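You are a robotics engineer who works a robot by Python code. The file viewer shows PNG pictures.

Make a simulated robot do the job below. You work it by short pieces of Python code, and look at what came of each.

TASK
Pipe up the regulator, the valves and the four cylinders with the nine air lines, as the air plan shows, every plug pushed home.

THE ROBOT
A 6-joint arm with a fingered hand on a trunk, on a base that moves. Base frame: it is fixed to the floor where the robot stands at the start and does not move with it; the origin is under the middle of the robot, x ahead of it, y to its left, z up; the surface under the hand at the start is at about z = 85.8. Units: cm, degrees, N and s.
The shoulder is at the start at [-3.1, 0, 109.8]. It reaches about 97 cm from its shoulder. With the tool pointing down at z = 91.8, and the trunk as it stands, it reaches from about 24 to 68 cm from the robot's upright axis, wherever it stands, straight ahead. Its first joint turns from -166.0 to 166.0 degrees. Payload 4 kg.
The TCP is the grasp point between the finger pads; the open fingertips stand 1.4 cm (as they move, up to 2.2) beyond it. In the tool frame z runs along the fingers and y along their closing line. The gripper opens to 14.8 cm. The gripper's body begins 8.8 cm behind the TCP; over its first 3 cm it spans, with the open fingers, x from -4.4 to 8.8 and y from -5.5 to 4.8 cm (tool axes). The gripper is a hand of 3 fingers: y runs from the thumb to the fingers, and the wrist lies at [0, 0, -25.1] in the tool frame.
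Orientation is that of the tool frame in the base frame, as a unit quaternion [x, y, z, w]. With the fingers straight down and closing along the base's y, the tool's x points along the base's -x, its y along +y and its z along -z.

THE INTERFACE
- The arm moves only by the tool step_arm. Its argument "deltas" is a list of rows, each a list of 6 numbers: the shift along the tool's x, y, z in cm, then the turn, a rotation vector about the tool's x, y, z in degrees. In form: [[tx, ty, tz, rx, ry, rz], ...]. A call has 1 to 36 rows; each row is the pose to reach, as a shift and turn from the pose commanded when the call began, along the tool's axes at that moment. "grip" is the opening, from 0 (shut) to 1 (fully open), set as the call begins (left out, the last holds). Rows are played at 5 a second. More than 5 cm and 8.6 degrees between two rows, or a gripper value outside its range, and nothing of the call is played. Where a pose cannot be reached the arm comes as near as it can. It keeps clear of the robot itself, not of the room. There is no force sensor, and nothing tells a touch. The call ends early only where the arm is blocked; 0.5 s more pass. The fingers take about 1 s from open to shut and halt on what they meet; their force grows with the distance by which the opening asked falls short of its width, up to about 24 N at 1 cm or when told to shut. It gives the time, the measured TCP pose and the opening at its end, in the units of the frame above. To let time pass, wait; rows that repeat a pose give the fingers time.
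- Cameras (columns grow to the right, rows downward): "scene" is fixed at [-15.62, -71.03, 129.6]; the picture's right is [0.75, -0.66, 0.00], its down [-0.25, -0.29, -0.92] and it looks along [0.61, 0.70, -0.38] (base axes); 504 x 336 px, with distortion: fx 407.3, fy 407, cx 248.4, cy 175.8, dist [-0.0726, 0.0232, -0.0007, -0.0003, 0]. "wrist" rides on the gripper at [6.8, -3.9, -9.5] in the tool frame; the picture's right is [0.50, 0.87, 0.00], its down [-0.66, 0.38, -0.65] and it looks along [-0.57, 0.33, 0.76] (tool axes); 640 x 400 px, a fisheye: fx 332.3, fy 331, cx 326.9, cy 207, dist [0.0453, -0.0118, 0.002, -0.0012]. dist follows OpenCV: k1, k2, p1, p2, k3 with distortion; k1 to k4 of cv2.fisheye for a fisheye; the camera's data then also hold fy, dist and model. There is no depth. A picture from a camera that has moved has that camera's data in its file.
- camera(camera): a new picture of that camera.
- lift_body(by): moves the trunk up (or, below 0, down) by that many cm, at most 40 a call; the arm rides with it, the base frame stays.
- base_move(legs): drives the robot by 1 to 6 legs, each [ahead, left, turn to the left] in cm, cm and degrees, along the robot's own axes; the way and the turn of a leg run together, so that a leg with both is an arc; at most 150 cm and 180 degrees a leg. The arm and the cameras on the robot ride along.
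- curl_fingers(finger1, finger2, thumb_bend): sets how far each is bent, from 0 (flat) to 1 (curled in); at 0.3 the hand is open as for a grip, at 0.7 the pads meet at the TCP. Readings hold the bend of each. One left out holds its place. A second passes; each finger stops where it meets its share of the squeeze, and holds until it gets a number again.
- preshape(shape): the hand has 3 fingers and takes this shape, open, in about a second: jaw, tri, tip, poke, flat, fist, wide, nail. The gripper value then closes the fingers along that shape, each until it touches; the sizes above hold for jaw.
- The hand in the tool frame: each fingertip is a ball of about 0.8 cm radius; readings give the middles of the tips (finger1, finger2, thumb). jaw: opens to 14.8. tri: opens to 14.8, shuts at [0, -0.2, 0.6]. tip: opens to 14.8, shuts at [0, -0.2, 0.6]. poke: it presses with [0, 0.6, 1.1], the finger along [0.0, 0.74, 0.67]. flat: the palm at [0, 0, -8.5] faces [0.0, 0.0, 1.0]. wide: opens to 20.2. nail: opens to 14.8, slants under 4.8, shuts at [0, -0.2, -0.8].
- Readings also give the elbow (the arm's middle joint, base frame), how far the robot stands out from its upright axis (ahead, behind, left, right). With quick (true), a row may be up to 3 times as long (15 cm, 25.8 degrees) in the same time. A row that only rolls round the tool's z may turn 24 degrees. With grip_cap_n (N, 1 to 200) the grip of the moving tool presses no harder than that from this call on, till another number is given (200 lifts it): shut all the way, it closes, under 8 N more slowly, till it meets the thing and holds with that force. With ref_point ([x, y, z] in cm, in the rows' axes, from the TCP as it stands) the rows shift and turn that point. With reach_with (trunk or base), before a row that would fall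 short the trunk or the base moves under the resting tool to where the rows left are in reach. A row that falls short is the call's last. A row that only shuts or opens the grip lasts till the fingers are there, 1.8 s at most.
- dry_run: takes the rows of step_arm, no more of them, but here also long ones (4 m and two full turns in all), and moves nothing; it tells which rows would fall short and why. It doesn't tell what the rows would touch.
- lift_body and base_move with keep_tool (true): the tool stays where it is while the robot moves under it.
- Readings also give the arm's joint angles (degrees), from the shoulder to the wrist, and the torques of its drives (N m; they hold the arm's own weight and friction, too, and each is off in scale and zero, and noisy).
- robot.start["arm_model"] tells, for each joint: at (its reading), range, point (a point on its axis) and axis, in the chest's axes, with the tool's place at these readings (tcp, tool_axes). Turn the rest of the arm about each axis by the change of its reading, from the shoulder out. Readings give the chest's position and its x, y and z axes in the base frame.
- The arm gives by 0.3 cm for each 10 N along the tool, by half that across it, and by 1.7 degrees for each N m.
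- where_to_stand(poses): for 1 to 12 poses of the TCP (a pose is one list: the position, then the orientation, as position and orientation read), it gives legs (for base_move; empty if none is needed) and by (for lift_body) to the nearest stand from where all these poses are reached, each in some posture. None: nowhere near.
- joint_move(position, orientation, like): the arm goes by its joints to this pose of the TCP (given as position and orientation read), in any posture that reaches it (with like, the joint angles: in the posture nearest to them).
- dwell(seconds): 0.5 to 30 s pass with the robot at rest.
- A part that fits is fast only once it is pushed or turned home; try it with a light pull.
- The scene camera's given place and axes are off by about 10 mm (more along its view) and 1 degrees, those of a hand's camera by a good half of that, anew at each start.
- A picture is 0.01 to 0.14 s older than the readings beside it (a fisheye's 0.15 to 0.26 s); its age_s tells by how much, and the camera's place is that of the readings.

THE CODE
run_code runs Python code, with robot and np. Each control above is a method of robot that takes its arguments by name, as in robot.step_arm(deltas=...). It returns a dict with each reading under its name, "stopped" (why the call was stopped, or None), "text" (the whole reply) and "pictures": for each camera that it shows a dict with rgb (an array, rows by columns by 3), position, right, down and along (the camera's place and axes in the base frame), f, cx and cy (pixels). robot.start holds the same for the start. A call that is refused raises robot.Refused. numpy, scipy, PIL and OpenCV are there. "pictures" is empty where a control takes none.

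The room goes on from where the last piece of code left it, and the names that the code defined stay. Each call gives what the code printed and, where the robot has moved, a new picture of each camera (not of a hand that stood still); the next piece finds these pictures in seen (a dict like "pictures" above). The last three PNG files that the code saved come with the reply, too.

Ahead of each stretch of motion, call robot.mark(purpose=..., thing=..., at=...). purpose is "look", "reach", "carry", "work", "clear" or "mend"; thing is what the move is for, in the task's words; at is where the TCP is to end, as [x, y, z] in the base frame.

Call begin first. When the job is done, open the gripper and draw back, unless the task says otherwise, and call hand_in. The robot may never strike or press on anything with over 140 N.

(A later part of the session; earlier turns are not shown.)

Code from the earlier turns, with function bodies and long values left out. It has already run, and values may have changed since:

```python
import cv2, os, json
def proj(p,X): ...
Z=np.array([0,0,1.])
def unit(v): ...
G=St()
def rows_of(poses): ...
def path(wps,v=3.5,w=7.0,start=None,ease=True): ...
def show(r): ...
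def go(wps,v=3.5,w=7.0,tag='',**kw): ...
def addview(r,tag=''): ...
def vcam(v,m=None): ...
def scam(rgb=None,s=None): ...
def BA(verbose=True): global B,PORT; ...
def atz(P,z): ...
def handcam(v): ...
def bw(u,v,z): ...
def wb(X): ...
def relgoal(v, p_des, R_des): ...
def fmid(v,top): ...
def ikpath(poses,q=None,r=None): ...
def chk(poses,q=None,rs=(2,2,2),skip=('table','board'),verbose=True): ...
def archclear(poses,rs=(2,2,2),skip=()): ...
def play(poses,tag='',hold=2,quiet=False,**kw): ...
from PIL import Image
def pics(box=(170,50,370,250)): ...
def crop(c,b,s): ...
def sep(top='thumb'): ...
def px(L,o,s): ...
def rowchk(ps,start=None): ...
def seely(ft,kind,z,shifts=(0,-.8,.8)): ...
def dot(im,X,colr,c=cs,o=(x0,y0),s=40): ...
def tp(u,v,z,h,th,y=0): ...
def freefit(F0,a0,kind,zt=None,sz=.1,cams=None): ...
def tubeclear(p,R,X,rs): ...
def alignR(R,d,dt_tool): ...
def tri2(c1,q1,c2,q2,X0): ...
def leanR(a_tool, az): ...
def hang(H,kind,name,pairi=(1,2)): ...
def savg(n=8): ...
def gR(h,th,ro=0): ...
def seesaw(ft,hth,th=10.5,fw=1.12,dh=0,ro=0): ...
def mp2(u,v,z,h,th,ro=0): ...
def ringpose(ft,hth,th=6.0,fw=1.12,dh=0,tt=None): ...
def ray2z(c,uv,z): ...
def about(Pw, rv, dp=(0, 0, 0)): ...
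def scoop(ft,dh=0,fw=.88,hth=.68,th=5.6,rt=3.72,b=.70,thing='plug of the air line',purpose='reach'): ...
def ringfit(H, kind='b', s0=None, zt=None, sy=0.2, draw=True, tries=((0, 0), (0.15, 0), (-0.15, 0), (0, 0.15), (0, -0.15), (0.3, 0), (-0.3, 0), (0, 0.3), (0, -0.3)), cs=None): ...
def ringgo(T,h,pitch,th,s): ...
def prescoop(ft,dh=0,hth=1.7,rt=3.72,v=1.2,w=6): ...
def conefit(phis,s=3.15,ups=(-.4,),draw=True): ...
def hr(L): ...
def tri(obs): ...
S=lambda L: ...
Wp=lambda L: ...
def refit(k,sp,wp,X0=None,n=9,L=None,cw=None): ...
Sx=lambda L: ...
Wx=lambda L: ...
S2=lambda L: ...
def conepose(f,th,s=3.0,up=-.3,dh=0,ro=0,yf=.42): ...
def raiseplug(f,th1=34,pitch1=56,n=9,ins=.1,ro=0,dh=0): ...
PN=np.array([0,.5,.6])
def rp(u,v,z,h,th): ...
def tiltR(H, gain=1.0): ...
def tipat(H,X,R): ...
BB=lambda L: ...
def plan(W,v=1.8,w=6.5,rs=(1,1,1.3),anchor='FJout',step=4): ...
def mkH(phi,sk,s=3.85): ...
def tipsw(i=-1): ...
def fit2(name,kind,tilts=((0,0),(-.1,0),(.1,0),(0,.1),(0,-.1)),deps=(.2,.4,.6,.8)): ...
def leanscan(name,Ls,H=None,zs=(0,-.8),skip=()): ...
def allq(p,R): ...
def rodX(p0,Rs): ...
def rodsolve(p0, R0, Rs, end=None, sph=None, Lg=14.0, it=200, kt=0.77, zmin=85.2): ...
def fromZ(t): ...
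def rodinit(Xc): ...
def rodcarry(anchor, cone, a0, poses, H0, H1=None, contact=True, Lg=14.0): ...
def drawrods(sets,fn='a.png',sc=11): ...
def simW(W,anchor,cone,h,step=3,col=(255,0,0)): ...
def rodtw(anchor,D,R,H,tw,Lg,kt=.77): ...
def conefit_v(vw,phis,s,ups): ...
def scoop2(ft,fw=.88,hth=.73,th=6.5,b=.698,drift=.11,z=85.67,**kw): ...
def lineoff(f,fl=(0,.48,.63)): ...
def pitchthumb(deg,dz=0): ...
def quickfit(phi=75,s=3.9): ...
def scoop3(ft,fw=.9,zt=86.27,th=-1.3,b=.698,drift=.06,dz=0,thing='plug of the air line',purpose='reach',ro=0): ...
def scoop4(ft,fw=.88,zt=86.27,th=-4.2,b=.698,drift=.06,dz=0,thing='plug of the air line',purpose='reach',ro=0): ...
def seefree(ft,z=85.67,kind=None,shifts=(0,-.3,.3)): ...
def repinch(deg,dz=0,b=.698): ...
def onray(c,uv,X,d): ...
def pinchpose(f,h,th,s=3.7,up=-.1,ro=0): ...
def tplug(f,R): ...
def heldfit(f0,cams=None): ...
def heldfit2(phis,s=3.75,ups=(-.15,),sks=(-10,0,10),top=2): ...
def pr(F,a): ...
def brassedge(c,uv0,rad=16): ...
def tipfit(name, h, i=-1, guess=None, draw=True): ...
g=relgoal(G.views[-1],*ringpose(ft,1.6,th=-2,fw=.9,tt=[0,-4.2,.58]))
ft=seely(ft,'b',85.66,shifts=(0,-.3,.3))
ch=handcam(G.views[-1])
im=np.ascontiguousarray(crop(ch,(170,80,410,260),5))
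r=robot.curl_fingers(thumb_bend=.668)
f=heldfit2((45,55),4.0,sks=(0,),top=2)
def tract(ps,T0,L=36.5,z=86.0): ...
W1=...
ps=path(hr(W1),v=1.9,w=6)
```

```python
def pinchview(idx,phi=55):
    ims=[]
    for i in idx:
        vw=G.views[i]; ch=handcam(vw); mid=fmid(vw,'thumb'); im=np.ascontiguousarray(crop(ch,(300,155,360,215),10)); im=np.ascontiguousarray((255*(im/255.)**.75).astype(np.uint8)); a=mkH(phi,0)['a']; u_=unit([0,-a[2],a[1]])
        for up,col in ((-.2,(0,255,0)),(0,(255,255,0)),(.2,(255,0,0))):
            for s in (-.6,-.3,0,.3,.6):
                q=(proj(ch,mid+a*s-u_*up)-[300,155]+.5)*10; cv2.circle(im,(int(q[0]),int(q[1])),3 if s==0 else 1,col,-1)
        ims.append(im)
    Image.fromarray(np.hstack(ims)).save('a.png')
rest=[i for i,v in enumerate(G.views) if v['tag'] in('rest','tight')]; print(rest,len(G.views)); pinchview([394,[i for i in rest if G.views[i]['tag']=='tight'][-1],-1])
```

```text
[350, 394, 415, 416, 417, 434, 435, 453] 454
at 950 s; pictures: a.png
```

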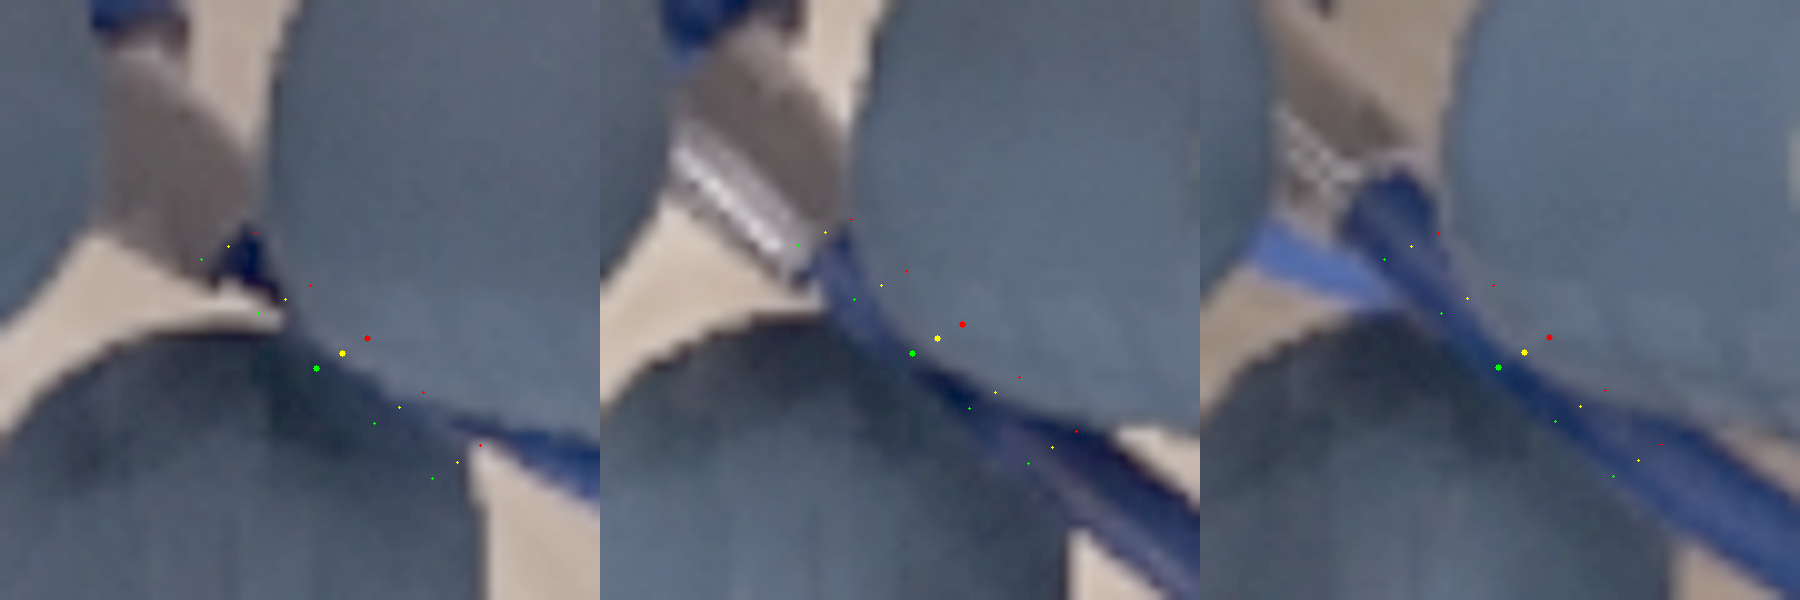

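```python
W1=[(41,24.5,104,262,8),(31.5,22,117,255,15),(29.3,11,120,262,15),(29.5,-1,119,268,15),(30.5,-12,112,270,3)]
W2=[(33.5,-21.5,104,268,-28),(38,-23,100,265,-46)]
ps=path(hr(W1+W2),v=1.9,w=6); rowchk(ps); chk(ps,rs=(1,1,1.5)); print(np.round(tract(ps,bw(47.5,62,86))[::3],1)); print(np.round(tract(ps,bw(47.5,62,86),L=38)[-1],1),np.round(tract(ps,bw(47.5,62,86),L=35)[-1],1))
print(robot.dry_run(deltas=rows_of(ps[:36]))['text'][:300])
```

```text
max row 1.9 cm 5.9 deg
rows 48 end q [  58.   43.    0.   91.   35.   81. -152.] min margin [106.  70.  99.  20. 129.  34.  20.] min q6 40 max step 8 err 0.02 clear ((5.6, 'th.2', 'P_GRout'), 47)
[[ 47.8  25.4  91.9  47.5  61.4]
 [ 45.2  25.2  96.8  47.4  60. ]
 [ 42.4  24.8 101.7  47.1  57.4]
 [ 39.4  24.2 106.4  46.4  53.6]
 [ 36.3  23.5 111.1  44.8  48.6]
 [ 32.9  22.5 115.5  42.   42. ]
 [ 30.2  19.3 118.6  37.7  33.9]
 [ 29.5  13.8 119.8  34.5  26.6]
 [ 29.2   8.2 119.9  32.8  21.1]
 [ 29.3   2.5 119.5  31.9  16.8]
 [ 29.6  -3.  118.4  31.5  13.7]
 [ 30.   -7.7 115.5  31.4  13.5]
 [ 30.5 -12.  112.   31.4  13.5]
 [ 31.5 -16.4 108.8  31.4  12.1]
 [ 32.9 -20.4 105.3  31.5  10.5]
 [ 35.8 -22.7 101.6  31.5  10.1]]
[ 38.  -23.  100.   32.3  11.8] [ 38.  -23.  100.   30.5   8.2]
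every row is in reach
fingertips at the last pose, as now bent (base frame): [[27.3, -15.2, 113.1], [29.0, -15.4, 113.0], [27.8, -17.2, 113.3]]
at 950 s; pictures: scene, wrist
```

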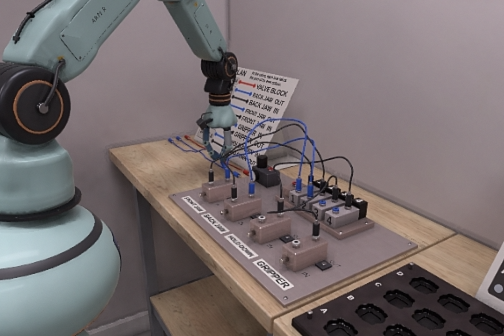

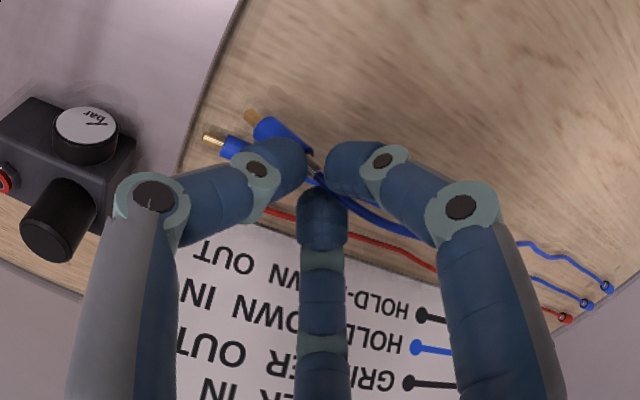

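```python
W1=[(41.5,24.5,104,262,8),(32.5,22,117,255,15),(30.7,12,120,262,15)]
ps=path(hr(W1),v=1.9,w=6); play(ps,tag='carry',hold=0); print(sep()); pinchview([453,-1]); pics((130,20,350,240))
```

```text
t 955.4 pos [32.27, 6.59, 120.61] err [ 0.1   0.16 -0.1 ] rot err [ 0.26  0.16 -0.34] gap 0.65 stopped None
  tips [[0.8, 0.43, 0.68], [-0.91, 0.45, 0.72], [0.08, -1.46, 0.57]] bend [0.69, 0.68, 0.66] 
  q [-21.0, -4.0, 0.0, 111.5, -13.2, 78.4, -47.2] tau [-0.54, -9.09, -0.13, -6.6, -0.37, 0.18, 0.08]
1.71
at 956 s; pictures: scene, wrist, a.png, w.png, s.png
```

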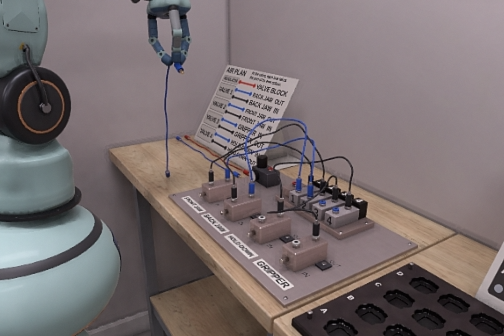

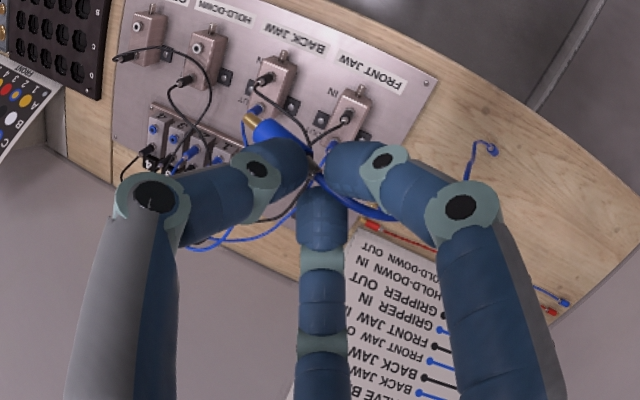

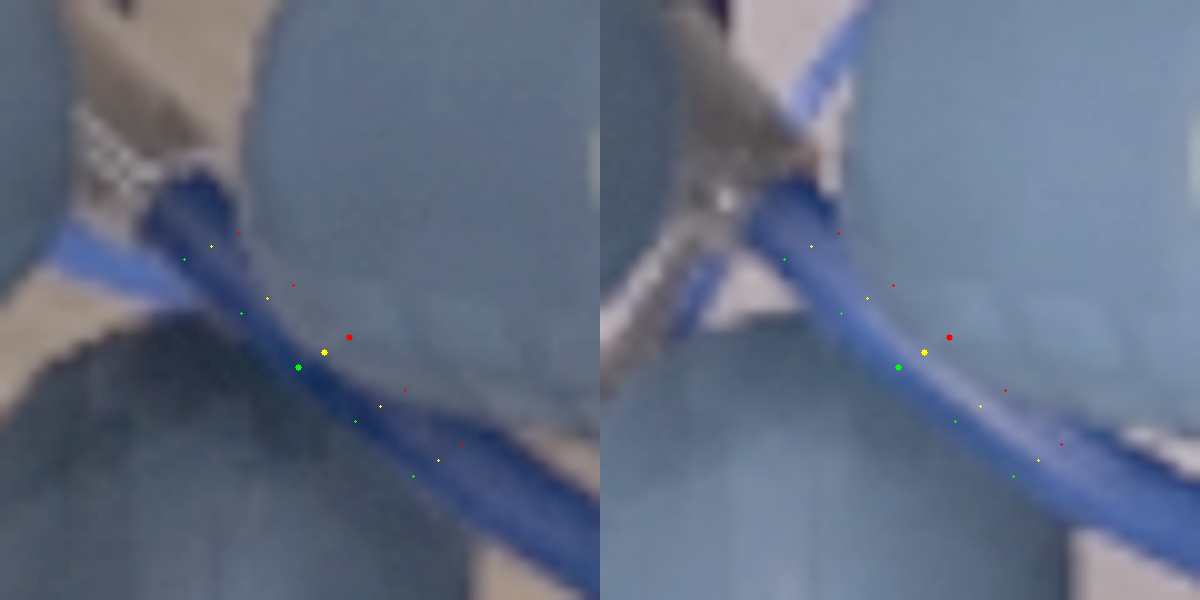

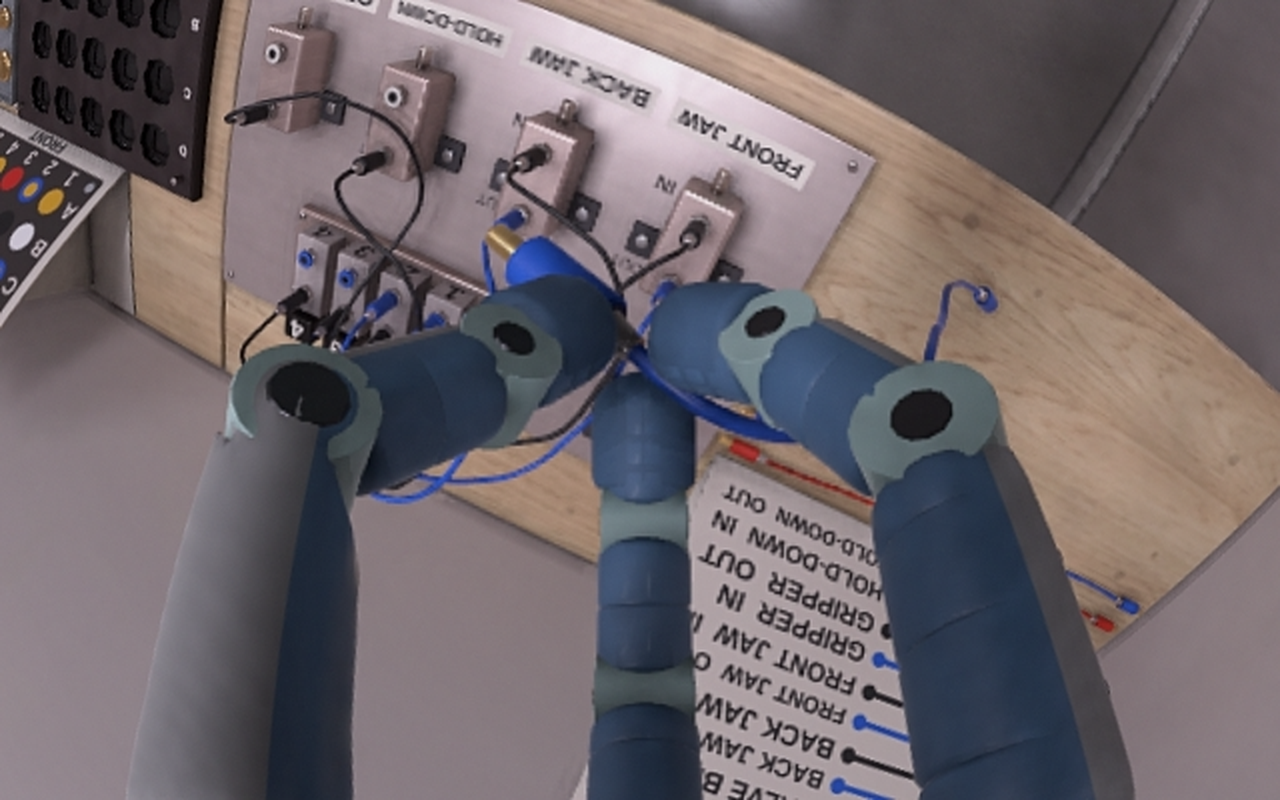

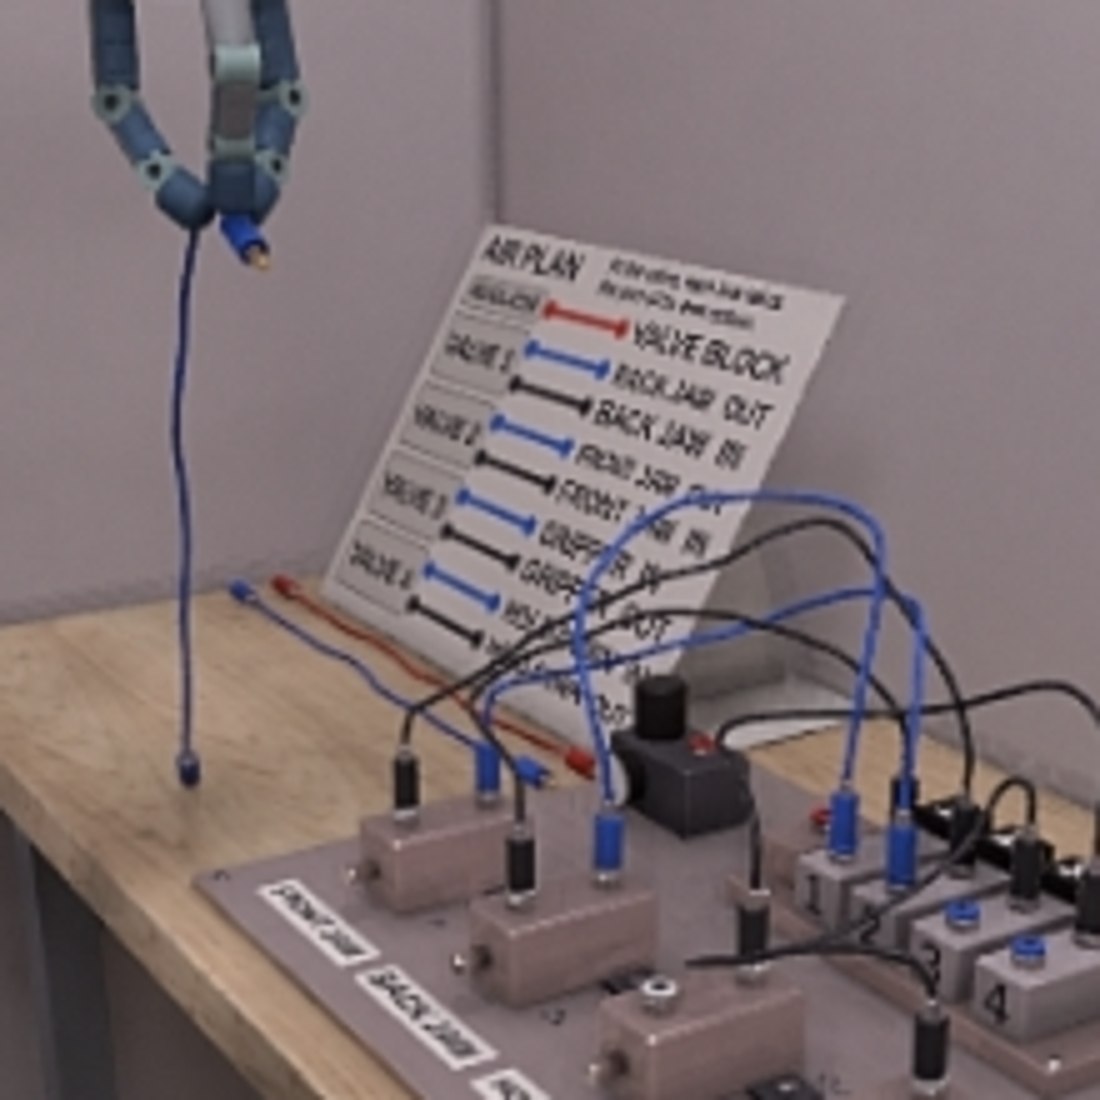

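```python
cs=savg(8); T0=ray2z(cs,(167.1,173.5),86.3); print(wb(T0))
W2=[(30.5,-1,120,268,15),(31,-12,113.5,270,5),(33.8,-21.3,105,268,-25),(38,-23,100,265,-46)]
ps=path(hr(W2),v=1.7,w=6); print(np.round(tract(ps,T0,L=38.5)[::4],1),np.round(tract(ps,T0,L=38.5)[-1],1))
play(ps,tag='carry',hold=2); print(sep()); pinchview([453,-1]); pics((150,100,370,320))
```

```text
[34.58 31.74 86.3 ]
[[ 30.7  11.1 120.   34.   28.8]
 [ 30.5   4.4 120.   33.   22.3]
 [ 30.5  -2.2 119.9  32.3  16. ]
 [ 30.6  -7.9 116.8  32.2  15.1]
 [ 31.2 -13.1 112.7  32.2  14.6]
 [ 32.5 -18.  108.8  32.2  13. ]
 [ 34.3 -21.8 104.   32.2  12.1]
 [ 38.  -23.  100.   32.2  12.1]] [ 38.  -23.  100.   32.2  12.1]
t 964.9 pos [33.24, -29.7, 100.03] err [-0.22  0.04 -0.03] rot err [-0.18  0.2   0.03] gap 0.62 stopped None
  tips [[0.83, 0.44, 0.69], [-0.92, 0.4, 0.71], [0.08, -1.46, 0.57]] bend [0.69, 0.68, 0.66] 
  q [58.0, 43.0, 0.0, 91.8, 34.7, 81.4, -151.8] tau [1.1, -21.51, -0.15, -5.2, 0.36, 0.52, 0.03]
1.75
at 965 s; pictures: scene, wrist, a.png, w.png, s.png
```

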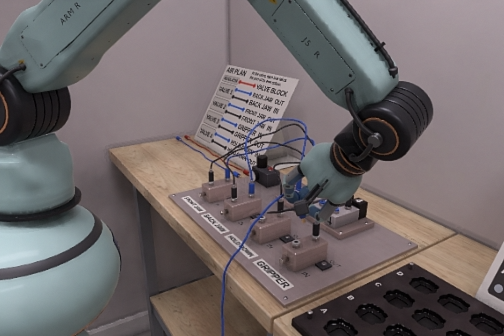

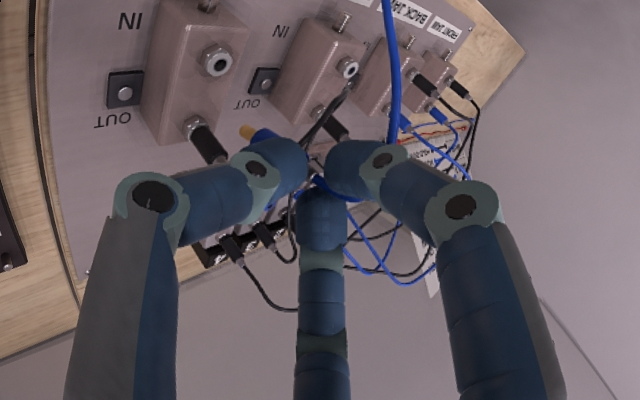

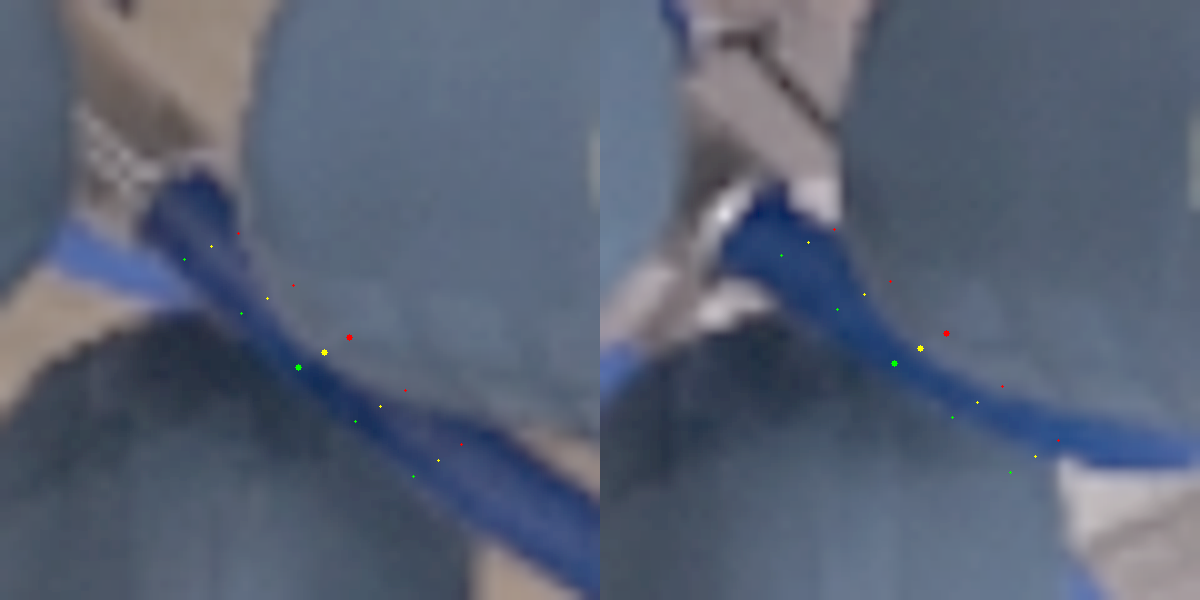

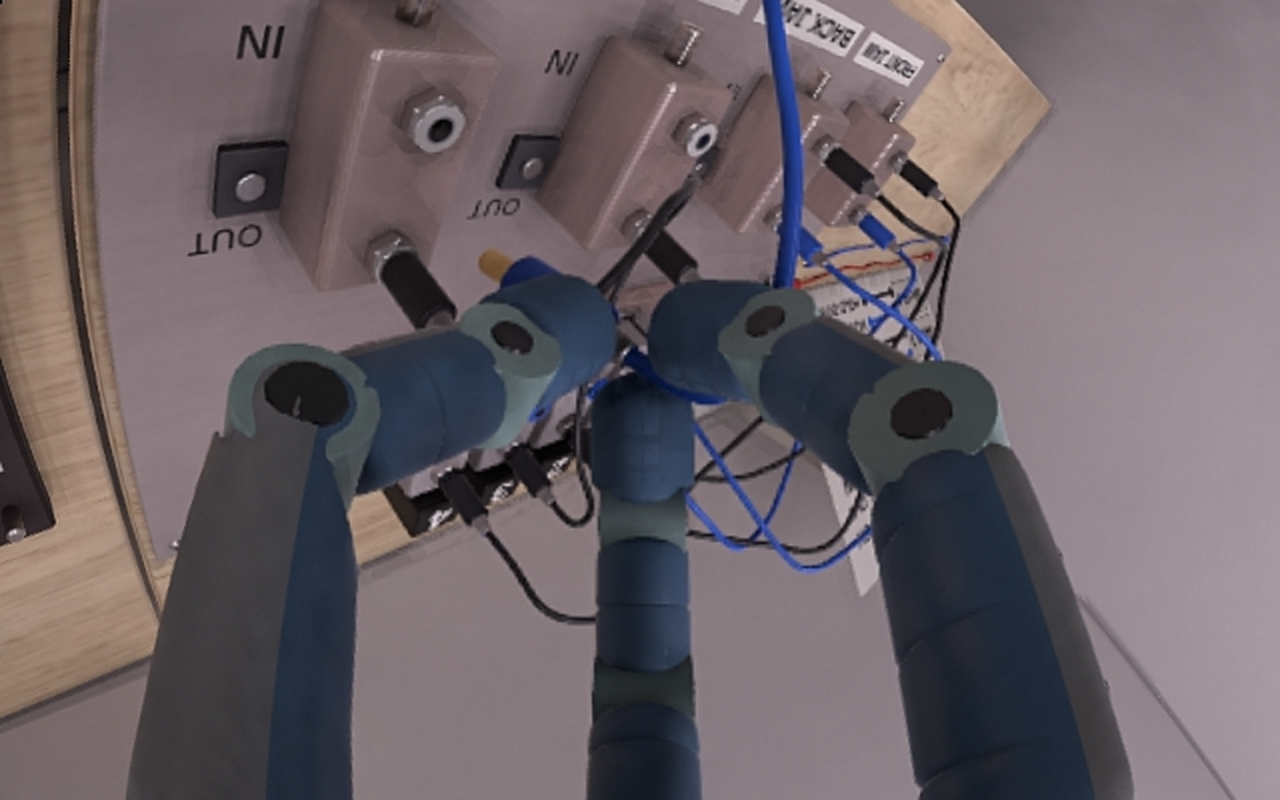

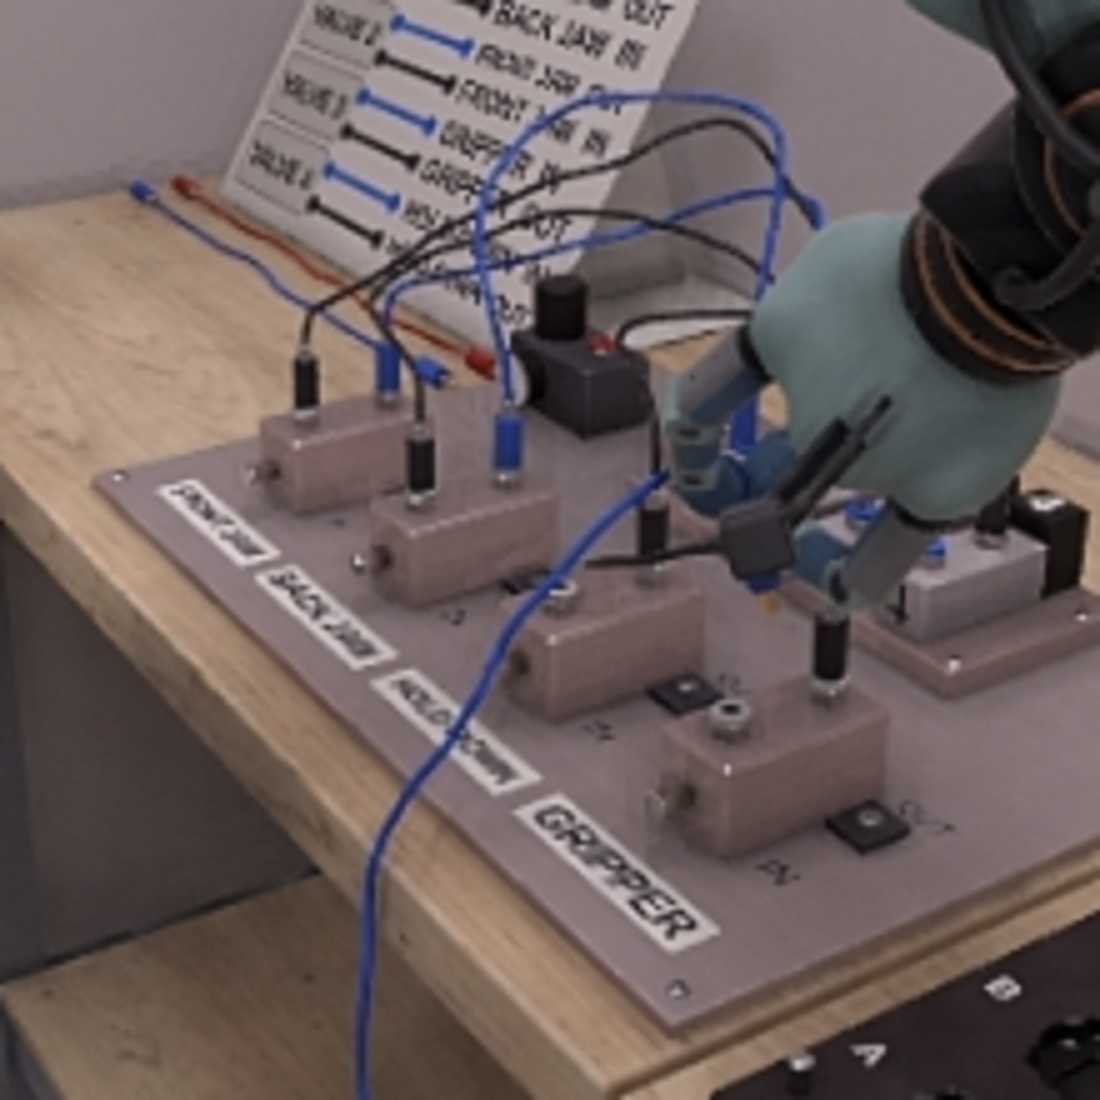

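```python
print({k:G.r[k] for k in G.r if 'stand' in k or 'out' in k})
WA=[(31,-23,105,268,-22),(23.5,-22,113,272,5),(22.5,-22,124,278,12)]
WB=[(22.5,-23,134,280,15)]
WC=[(30,-29,135,282,15),(44,-31,133.5,285,22),(53,-31,130,285,25)]
WD=[(56,-30,125,275,15),(62,-24,116,255,-5),(63,-16,109,238,-25),(57,-11.5,104,226,-42),(53.3,-12.6,101,224,-46)]
P_=hr(WA+WB+WC+WD); ps=path(P_,v=1.8,w=5); Q=chk(ps,rs=(1,1,1.5)); print(np.round(Q[::6]).astype(int)); print(archclear(ps,(1,1,1.5))[:3])
print(robot.dry_run(deltas=rows_of(P_))['text'][:400]); leanscan('v3b',range(195,275,15))
```

```text
{"joints allow a turn about the tool's z of": [320.0, -20.0], 'stands out': [37.9, 26.0, 33.1, 52.9]}
rows 68 end q [  42.   33.    0.  109.   72.   50. -133.] min margin [106.  64.  99.  19.  92.  16.  20.] min q6 50 max step 8 err 0.01 clear ((6.1, 'th.2', 'P_v3k'), 67)
[[  58   41    0   94   33   79 -152    0]
 [  56   13    0  116   17   60 -146    0]
 [  51  -10    0  127   -1   56 -134    0]
 [  50  -19    0  117   -5   70 -137    0]
 [  52  -15    0  100   -6   81 -143    0]
 [  49   -1    0   85   -7   80 -141    0]
 [  40   11    0   72  -13   78 -134    0]
 [  33   25    0   58  -17   78 -126    0]
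 [  34   46    0   33   -4   94 -111    0]
 [  34   49    0   40   14   88  -95    0]
 [  34   38    0   78   38   60  -98    0]
 [  41   33    0  108   71   50 -131    0]]
[(3.4, 'th.2', 'K3', 66), (4.5, 'f2.2', 'K4', 65), (6.3, 'f1.1', 'B1', 64)]
would fall short: row 3, 4, 5 (row 3: the arm would meet the robot's body; short by 5.1 cm and 4.0 degrees; another posture of the arm reaches the last pose; with reach_with the robot looks for a place from which the rows are in reach)
fingertips at the last pose, as now bent (base frame): [[49.9, -20.4, 100.9], [50.9, -21.9, 100.9], [49.3, -21.9, 99.6]]
195 [  35.   32.    0.  125.  120.   34. -153.] [(1.6, 'f1.2', 'P_v2b'), (2.28, 'f2.2', 'P_v3k')] [(0.8, 'f1.2', 'K3'), (1.0, 'cam', 'K4'), (3.1, 'f1.1', 'B2')]
210 [  39.   35.    0.  118.   94.   40. -144.] [(1.91, 'f1.2', 'P_v2b'), (2.08, 'f2.2', 'P_v3k')] [(1.1, 'f1.2', 'K3'), (1.8, 'cam', 'K4'), (3.5, 'f1.2', 'B2')]
225 [  41.   39.    0.  108.   75.   48. -139.] [(1.79, 'f2.2', 'P_v3k'), (2.15, 'th.1', 'c_v4b')] [(0.9, 'f2.2', 'K3'), (2.0, 'f2.1', 'K4'), (3.8, 'f1.2', 'B2')]
240 [  42.   43.    0.   98.   61.   58. -137.] [(1.48, 'f2.2', 'P_v3k'), (1.6, 'th.1', 'c_v4b')] [(0.4, 'f2.2', 'K3'), (1.6, 'f2.1', 'K4'), (4.0, 'f1.2', 'B2')]
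255 [  41.   49.    0.   86.   50.   69. -137.] [(1.25, 'f2.2', 'P_v3k'), (1.29, 'th.1', 'c_v4b')] [(-0.2, 'f2.1', 'K3'), (1.2, 'f2.1', 'K4'), (4.2, 'f1.2', 'B2')]
270 [  39.   54.    0.   73.   41.   80. -139.] [(1.16, 'f2.2', 'P_v3k'), (1.25, 'th.1', 'c_v4b')] [(-0.8, 'f2.1', 'K3'), (0.8, 'f2.0', 'K4'), (3.7, 'f2.2', 'K2')]
at 968 s; pictures: scene, wrist
```

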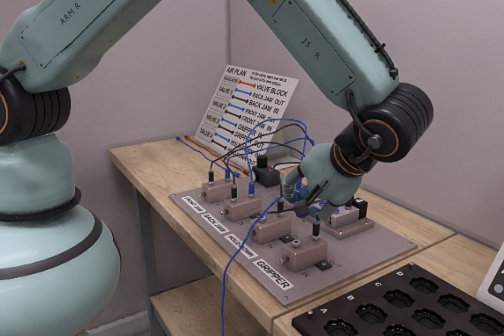

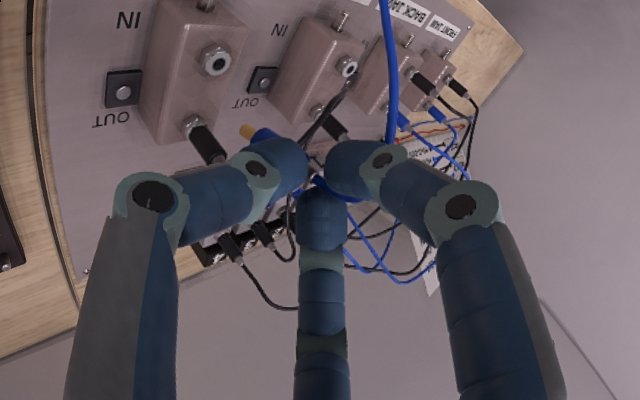

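```python
for vv,th in ((-28,5),(-31,5),(-34,5),(-31,-5)):
    WA=[(31,-24.5,105,268,-22),(24,vv+2,113,270,th-5),(23,vv,124,272,th)]; WB=[(23,vv,134,275,th+3)]; WC=[(32,-31,135,280,10),(44,-31,133.5,285,22),(52,-31,130,285,25)]
    P_=hr(WA+WB+WC); Q=ikpath(path(P_,v=1.8,w=5)); print(vv,th,Q[:,1].min().round(),robot.dry_run(deltas=rows_of(P_))['text'][:110])
```

```text
-28 5 -8.0 every row is in reach
fingertips at the last pose, as now bent (base frame): [[45.2, -39.3, 129.9], [47.0, -39
-31 5 -5.0 every row is in reach
fingertips at the last pose, as now bent (base frame): [[45.2, -39.3, 129.9], [47.0, -39
-34 5 -1.0 every row is in reach
fingertips at the last pose, as now bent (base frame): [[45.2, -39.3, 129.9], [47.0, -39
-31 -5 0.0 every row is in reach
fingertips at the last pose, as now bent (base frame): [[45.2, -39.3, 129.9], [47.0, -39
at 968 s; pictures: scene, wrist
```

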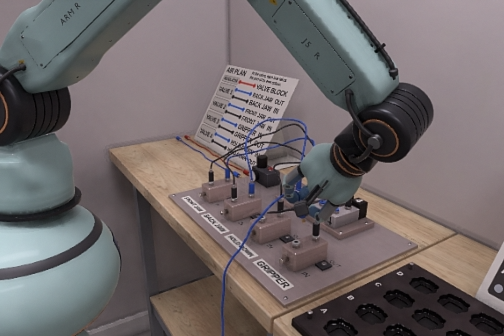

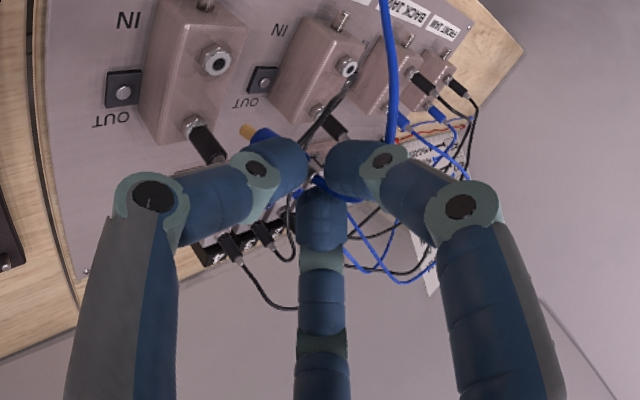

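```python
WA=[(31,-24.5,105,268,-22),(24,-26,113,270,0),(23,-28,124,272,5)]
ps=path(hr(WA),v=1.8,w=5)
robot.mark(purpose='mend',thing='third blue air line (tail over the table edge)',at=[float(x) for x in ps[-1][0]])
r=play(ps,'B3resA')
print(sep(), len(G.views))
pinchview([453,-1])
pics((130,20,400,330))
```

```text
t 972.7 pos [18.12, -31.53, 124.62] err [ 0.15  0.34 -0.02] rot err [ 0.3   0.21 -0.37] gap 0.67 stopped None
  tips [[0.83, 0.44, 0.69], [-0.93, 0.49, 0.68], [0.08, -1.46, 0.57]] bend [0.69, 0.68, 0.66] 
  q [60.5, -6.9, 0.0, 108.5, 0.7, 72.7, -142.7] tau [0.95, -7.98, -0.09, -7.31, -0.09, -0.11, 0.02]
1.76 457
at 973 s; pictures: scene, wrist, a.png, w.png, s.png
```

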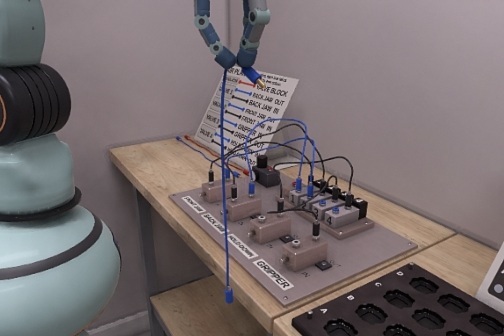

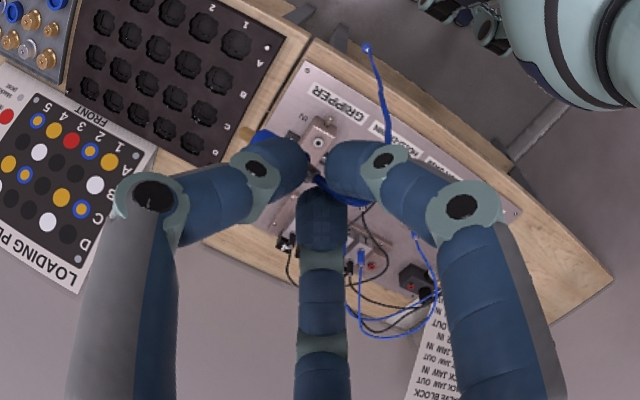

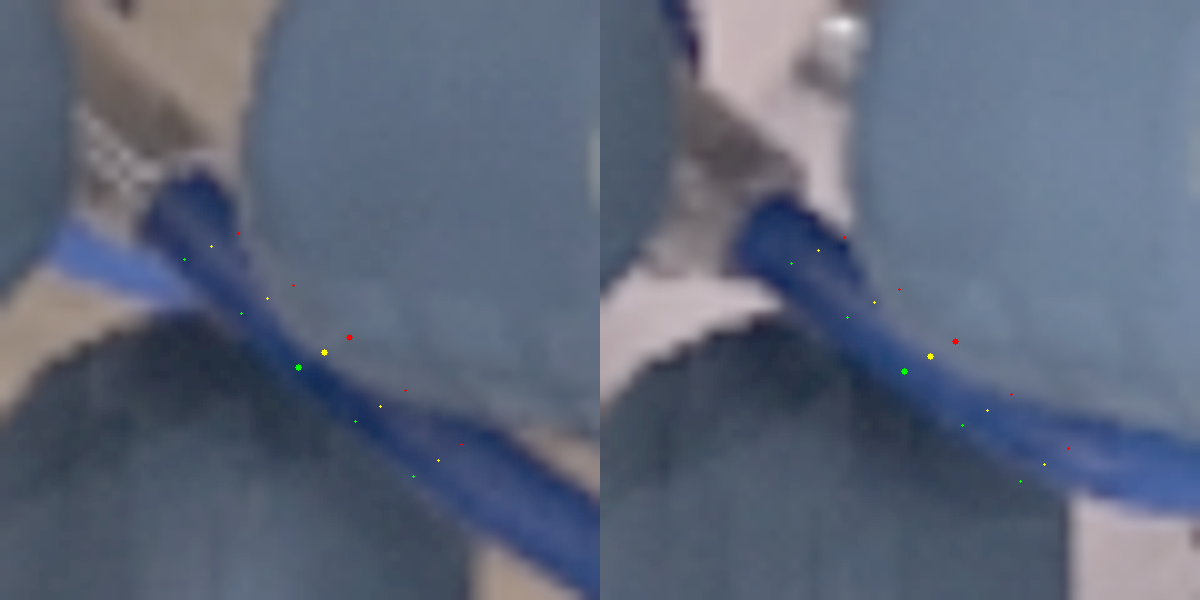

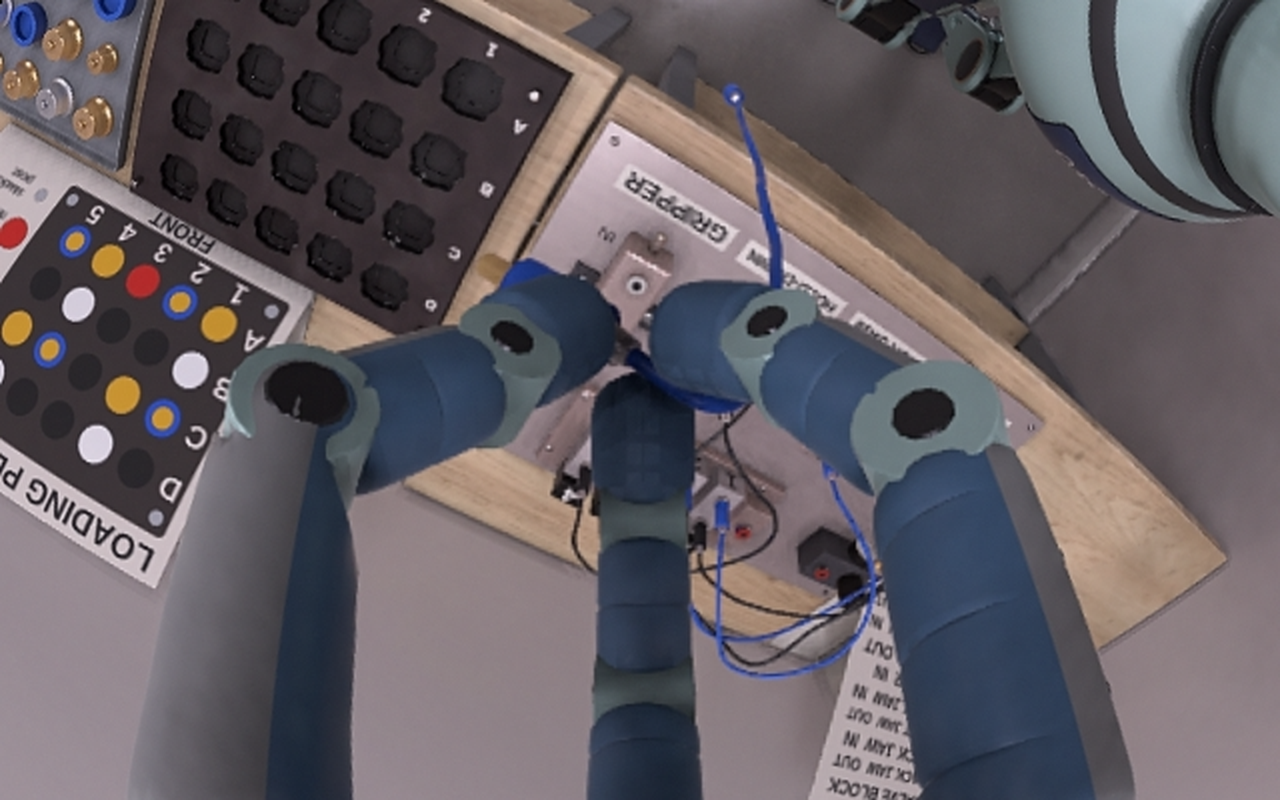

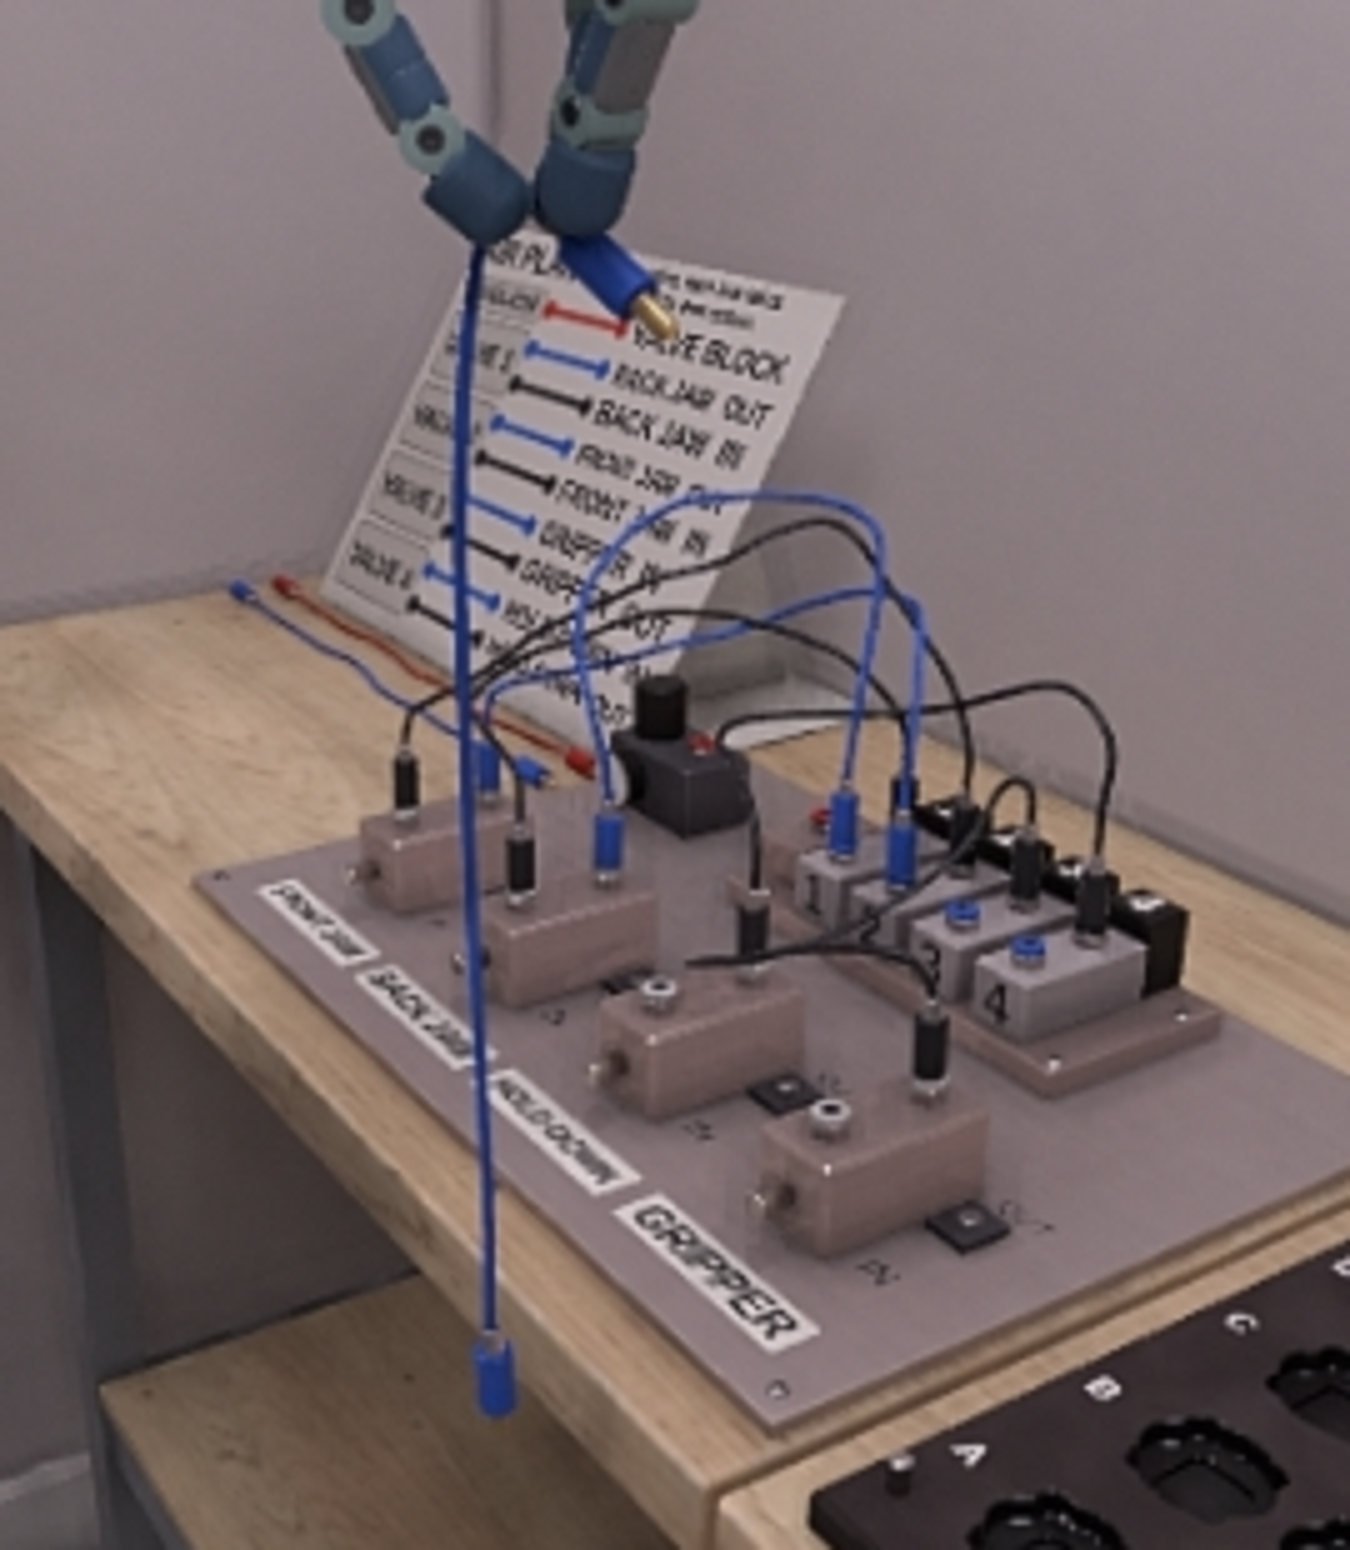

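```python
vw=G.views[-1]
cs=scam(vw['s']['rgb']); cw=vcam(vw)
X,res=tri([(cs,px([495,1380],[130,20],5)),(cw,np.array([733,96])/2-.25)])
print(wb(X),res)
```

```text
[ 23.4  -24.05  85.8 ] [ 0.9  -0.08  0.67 -0.39]
at 973 s; pictures: none, as the robot has not moved
```

```python
W=[(24,-29,131,275,8),(32,-31,134,280,10),(44,-31,133,285,22),(52,-31,130,285,25)]
ps=path(hr(W),v=2.0,w=5)
d=robot.dry_run(deltas=rows_of(ps)); print(d['text'][:300], len(ps))
robot.mark(purpose='mend',thing='third blue air line (lay its tail on the board)',at=[float(x) for x in ps[-1][0]])
r=play(ps,'B3resC')
print(sep())
pinchview([453,-1])
pics((200,20,470,300))
```

```text
every row is in reach
fingertips at the last pose, as now bent (base frame): [[45.2, -39.3, 129.9], [47.0, -39.0, 129.9], [46.3, -40.9, 130.8]] 20
t 981.4 pos [46.02, -39.18, 130.65] err [-0.13  0.22 -0.11] rot err [ 0.37  0.1  -0.3 ] gap 0.67 stopped None
  tips [[0.96, 0.47, 0.68], [-0.93, 0.49, 0.68], [0.08, -1.46, 0.57]] bend [0.69, 0.68, 0.66] 
  q [33.7, 22.2, 0.0, 62.5, -17.3, 76.5, -126.8] tau [1.48, -19.23, -0.13, -7.83, -0.39, -0.41, 0.04]
1.89
at 982 s; pictures: scene, wrist, a.png, w.png, s.png
```

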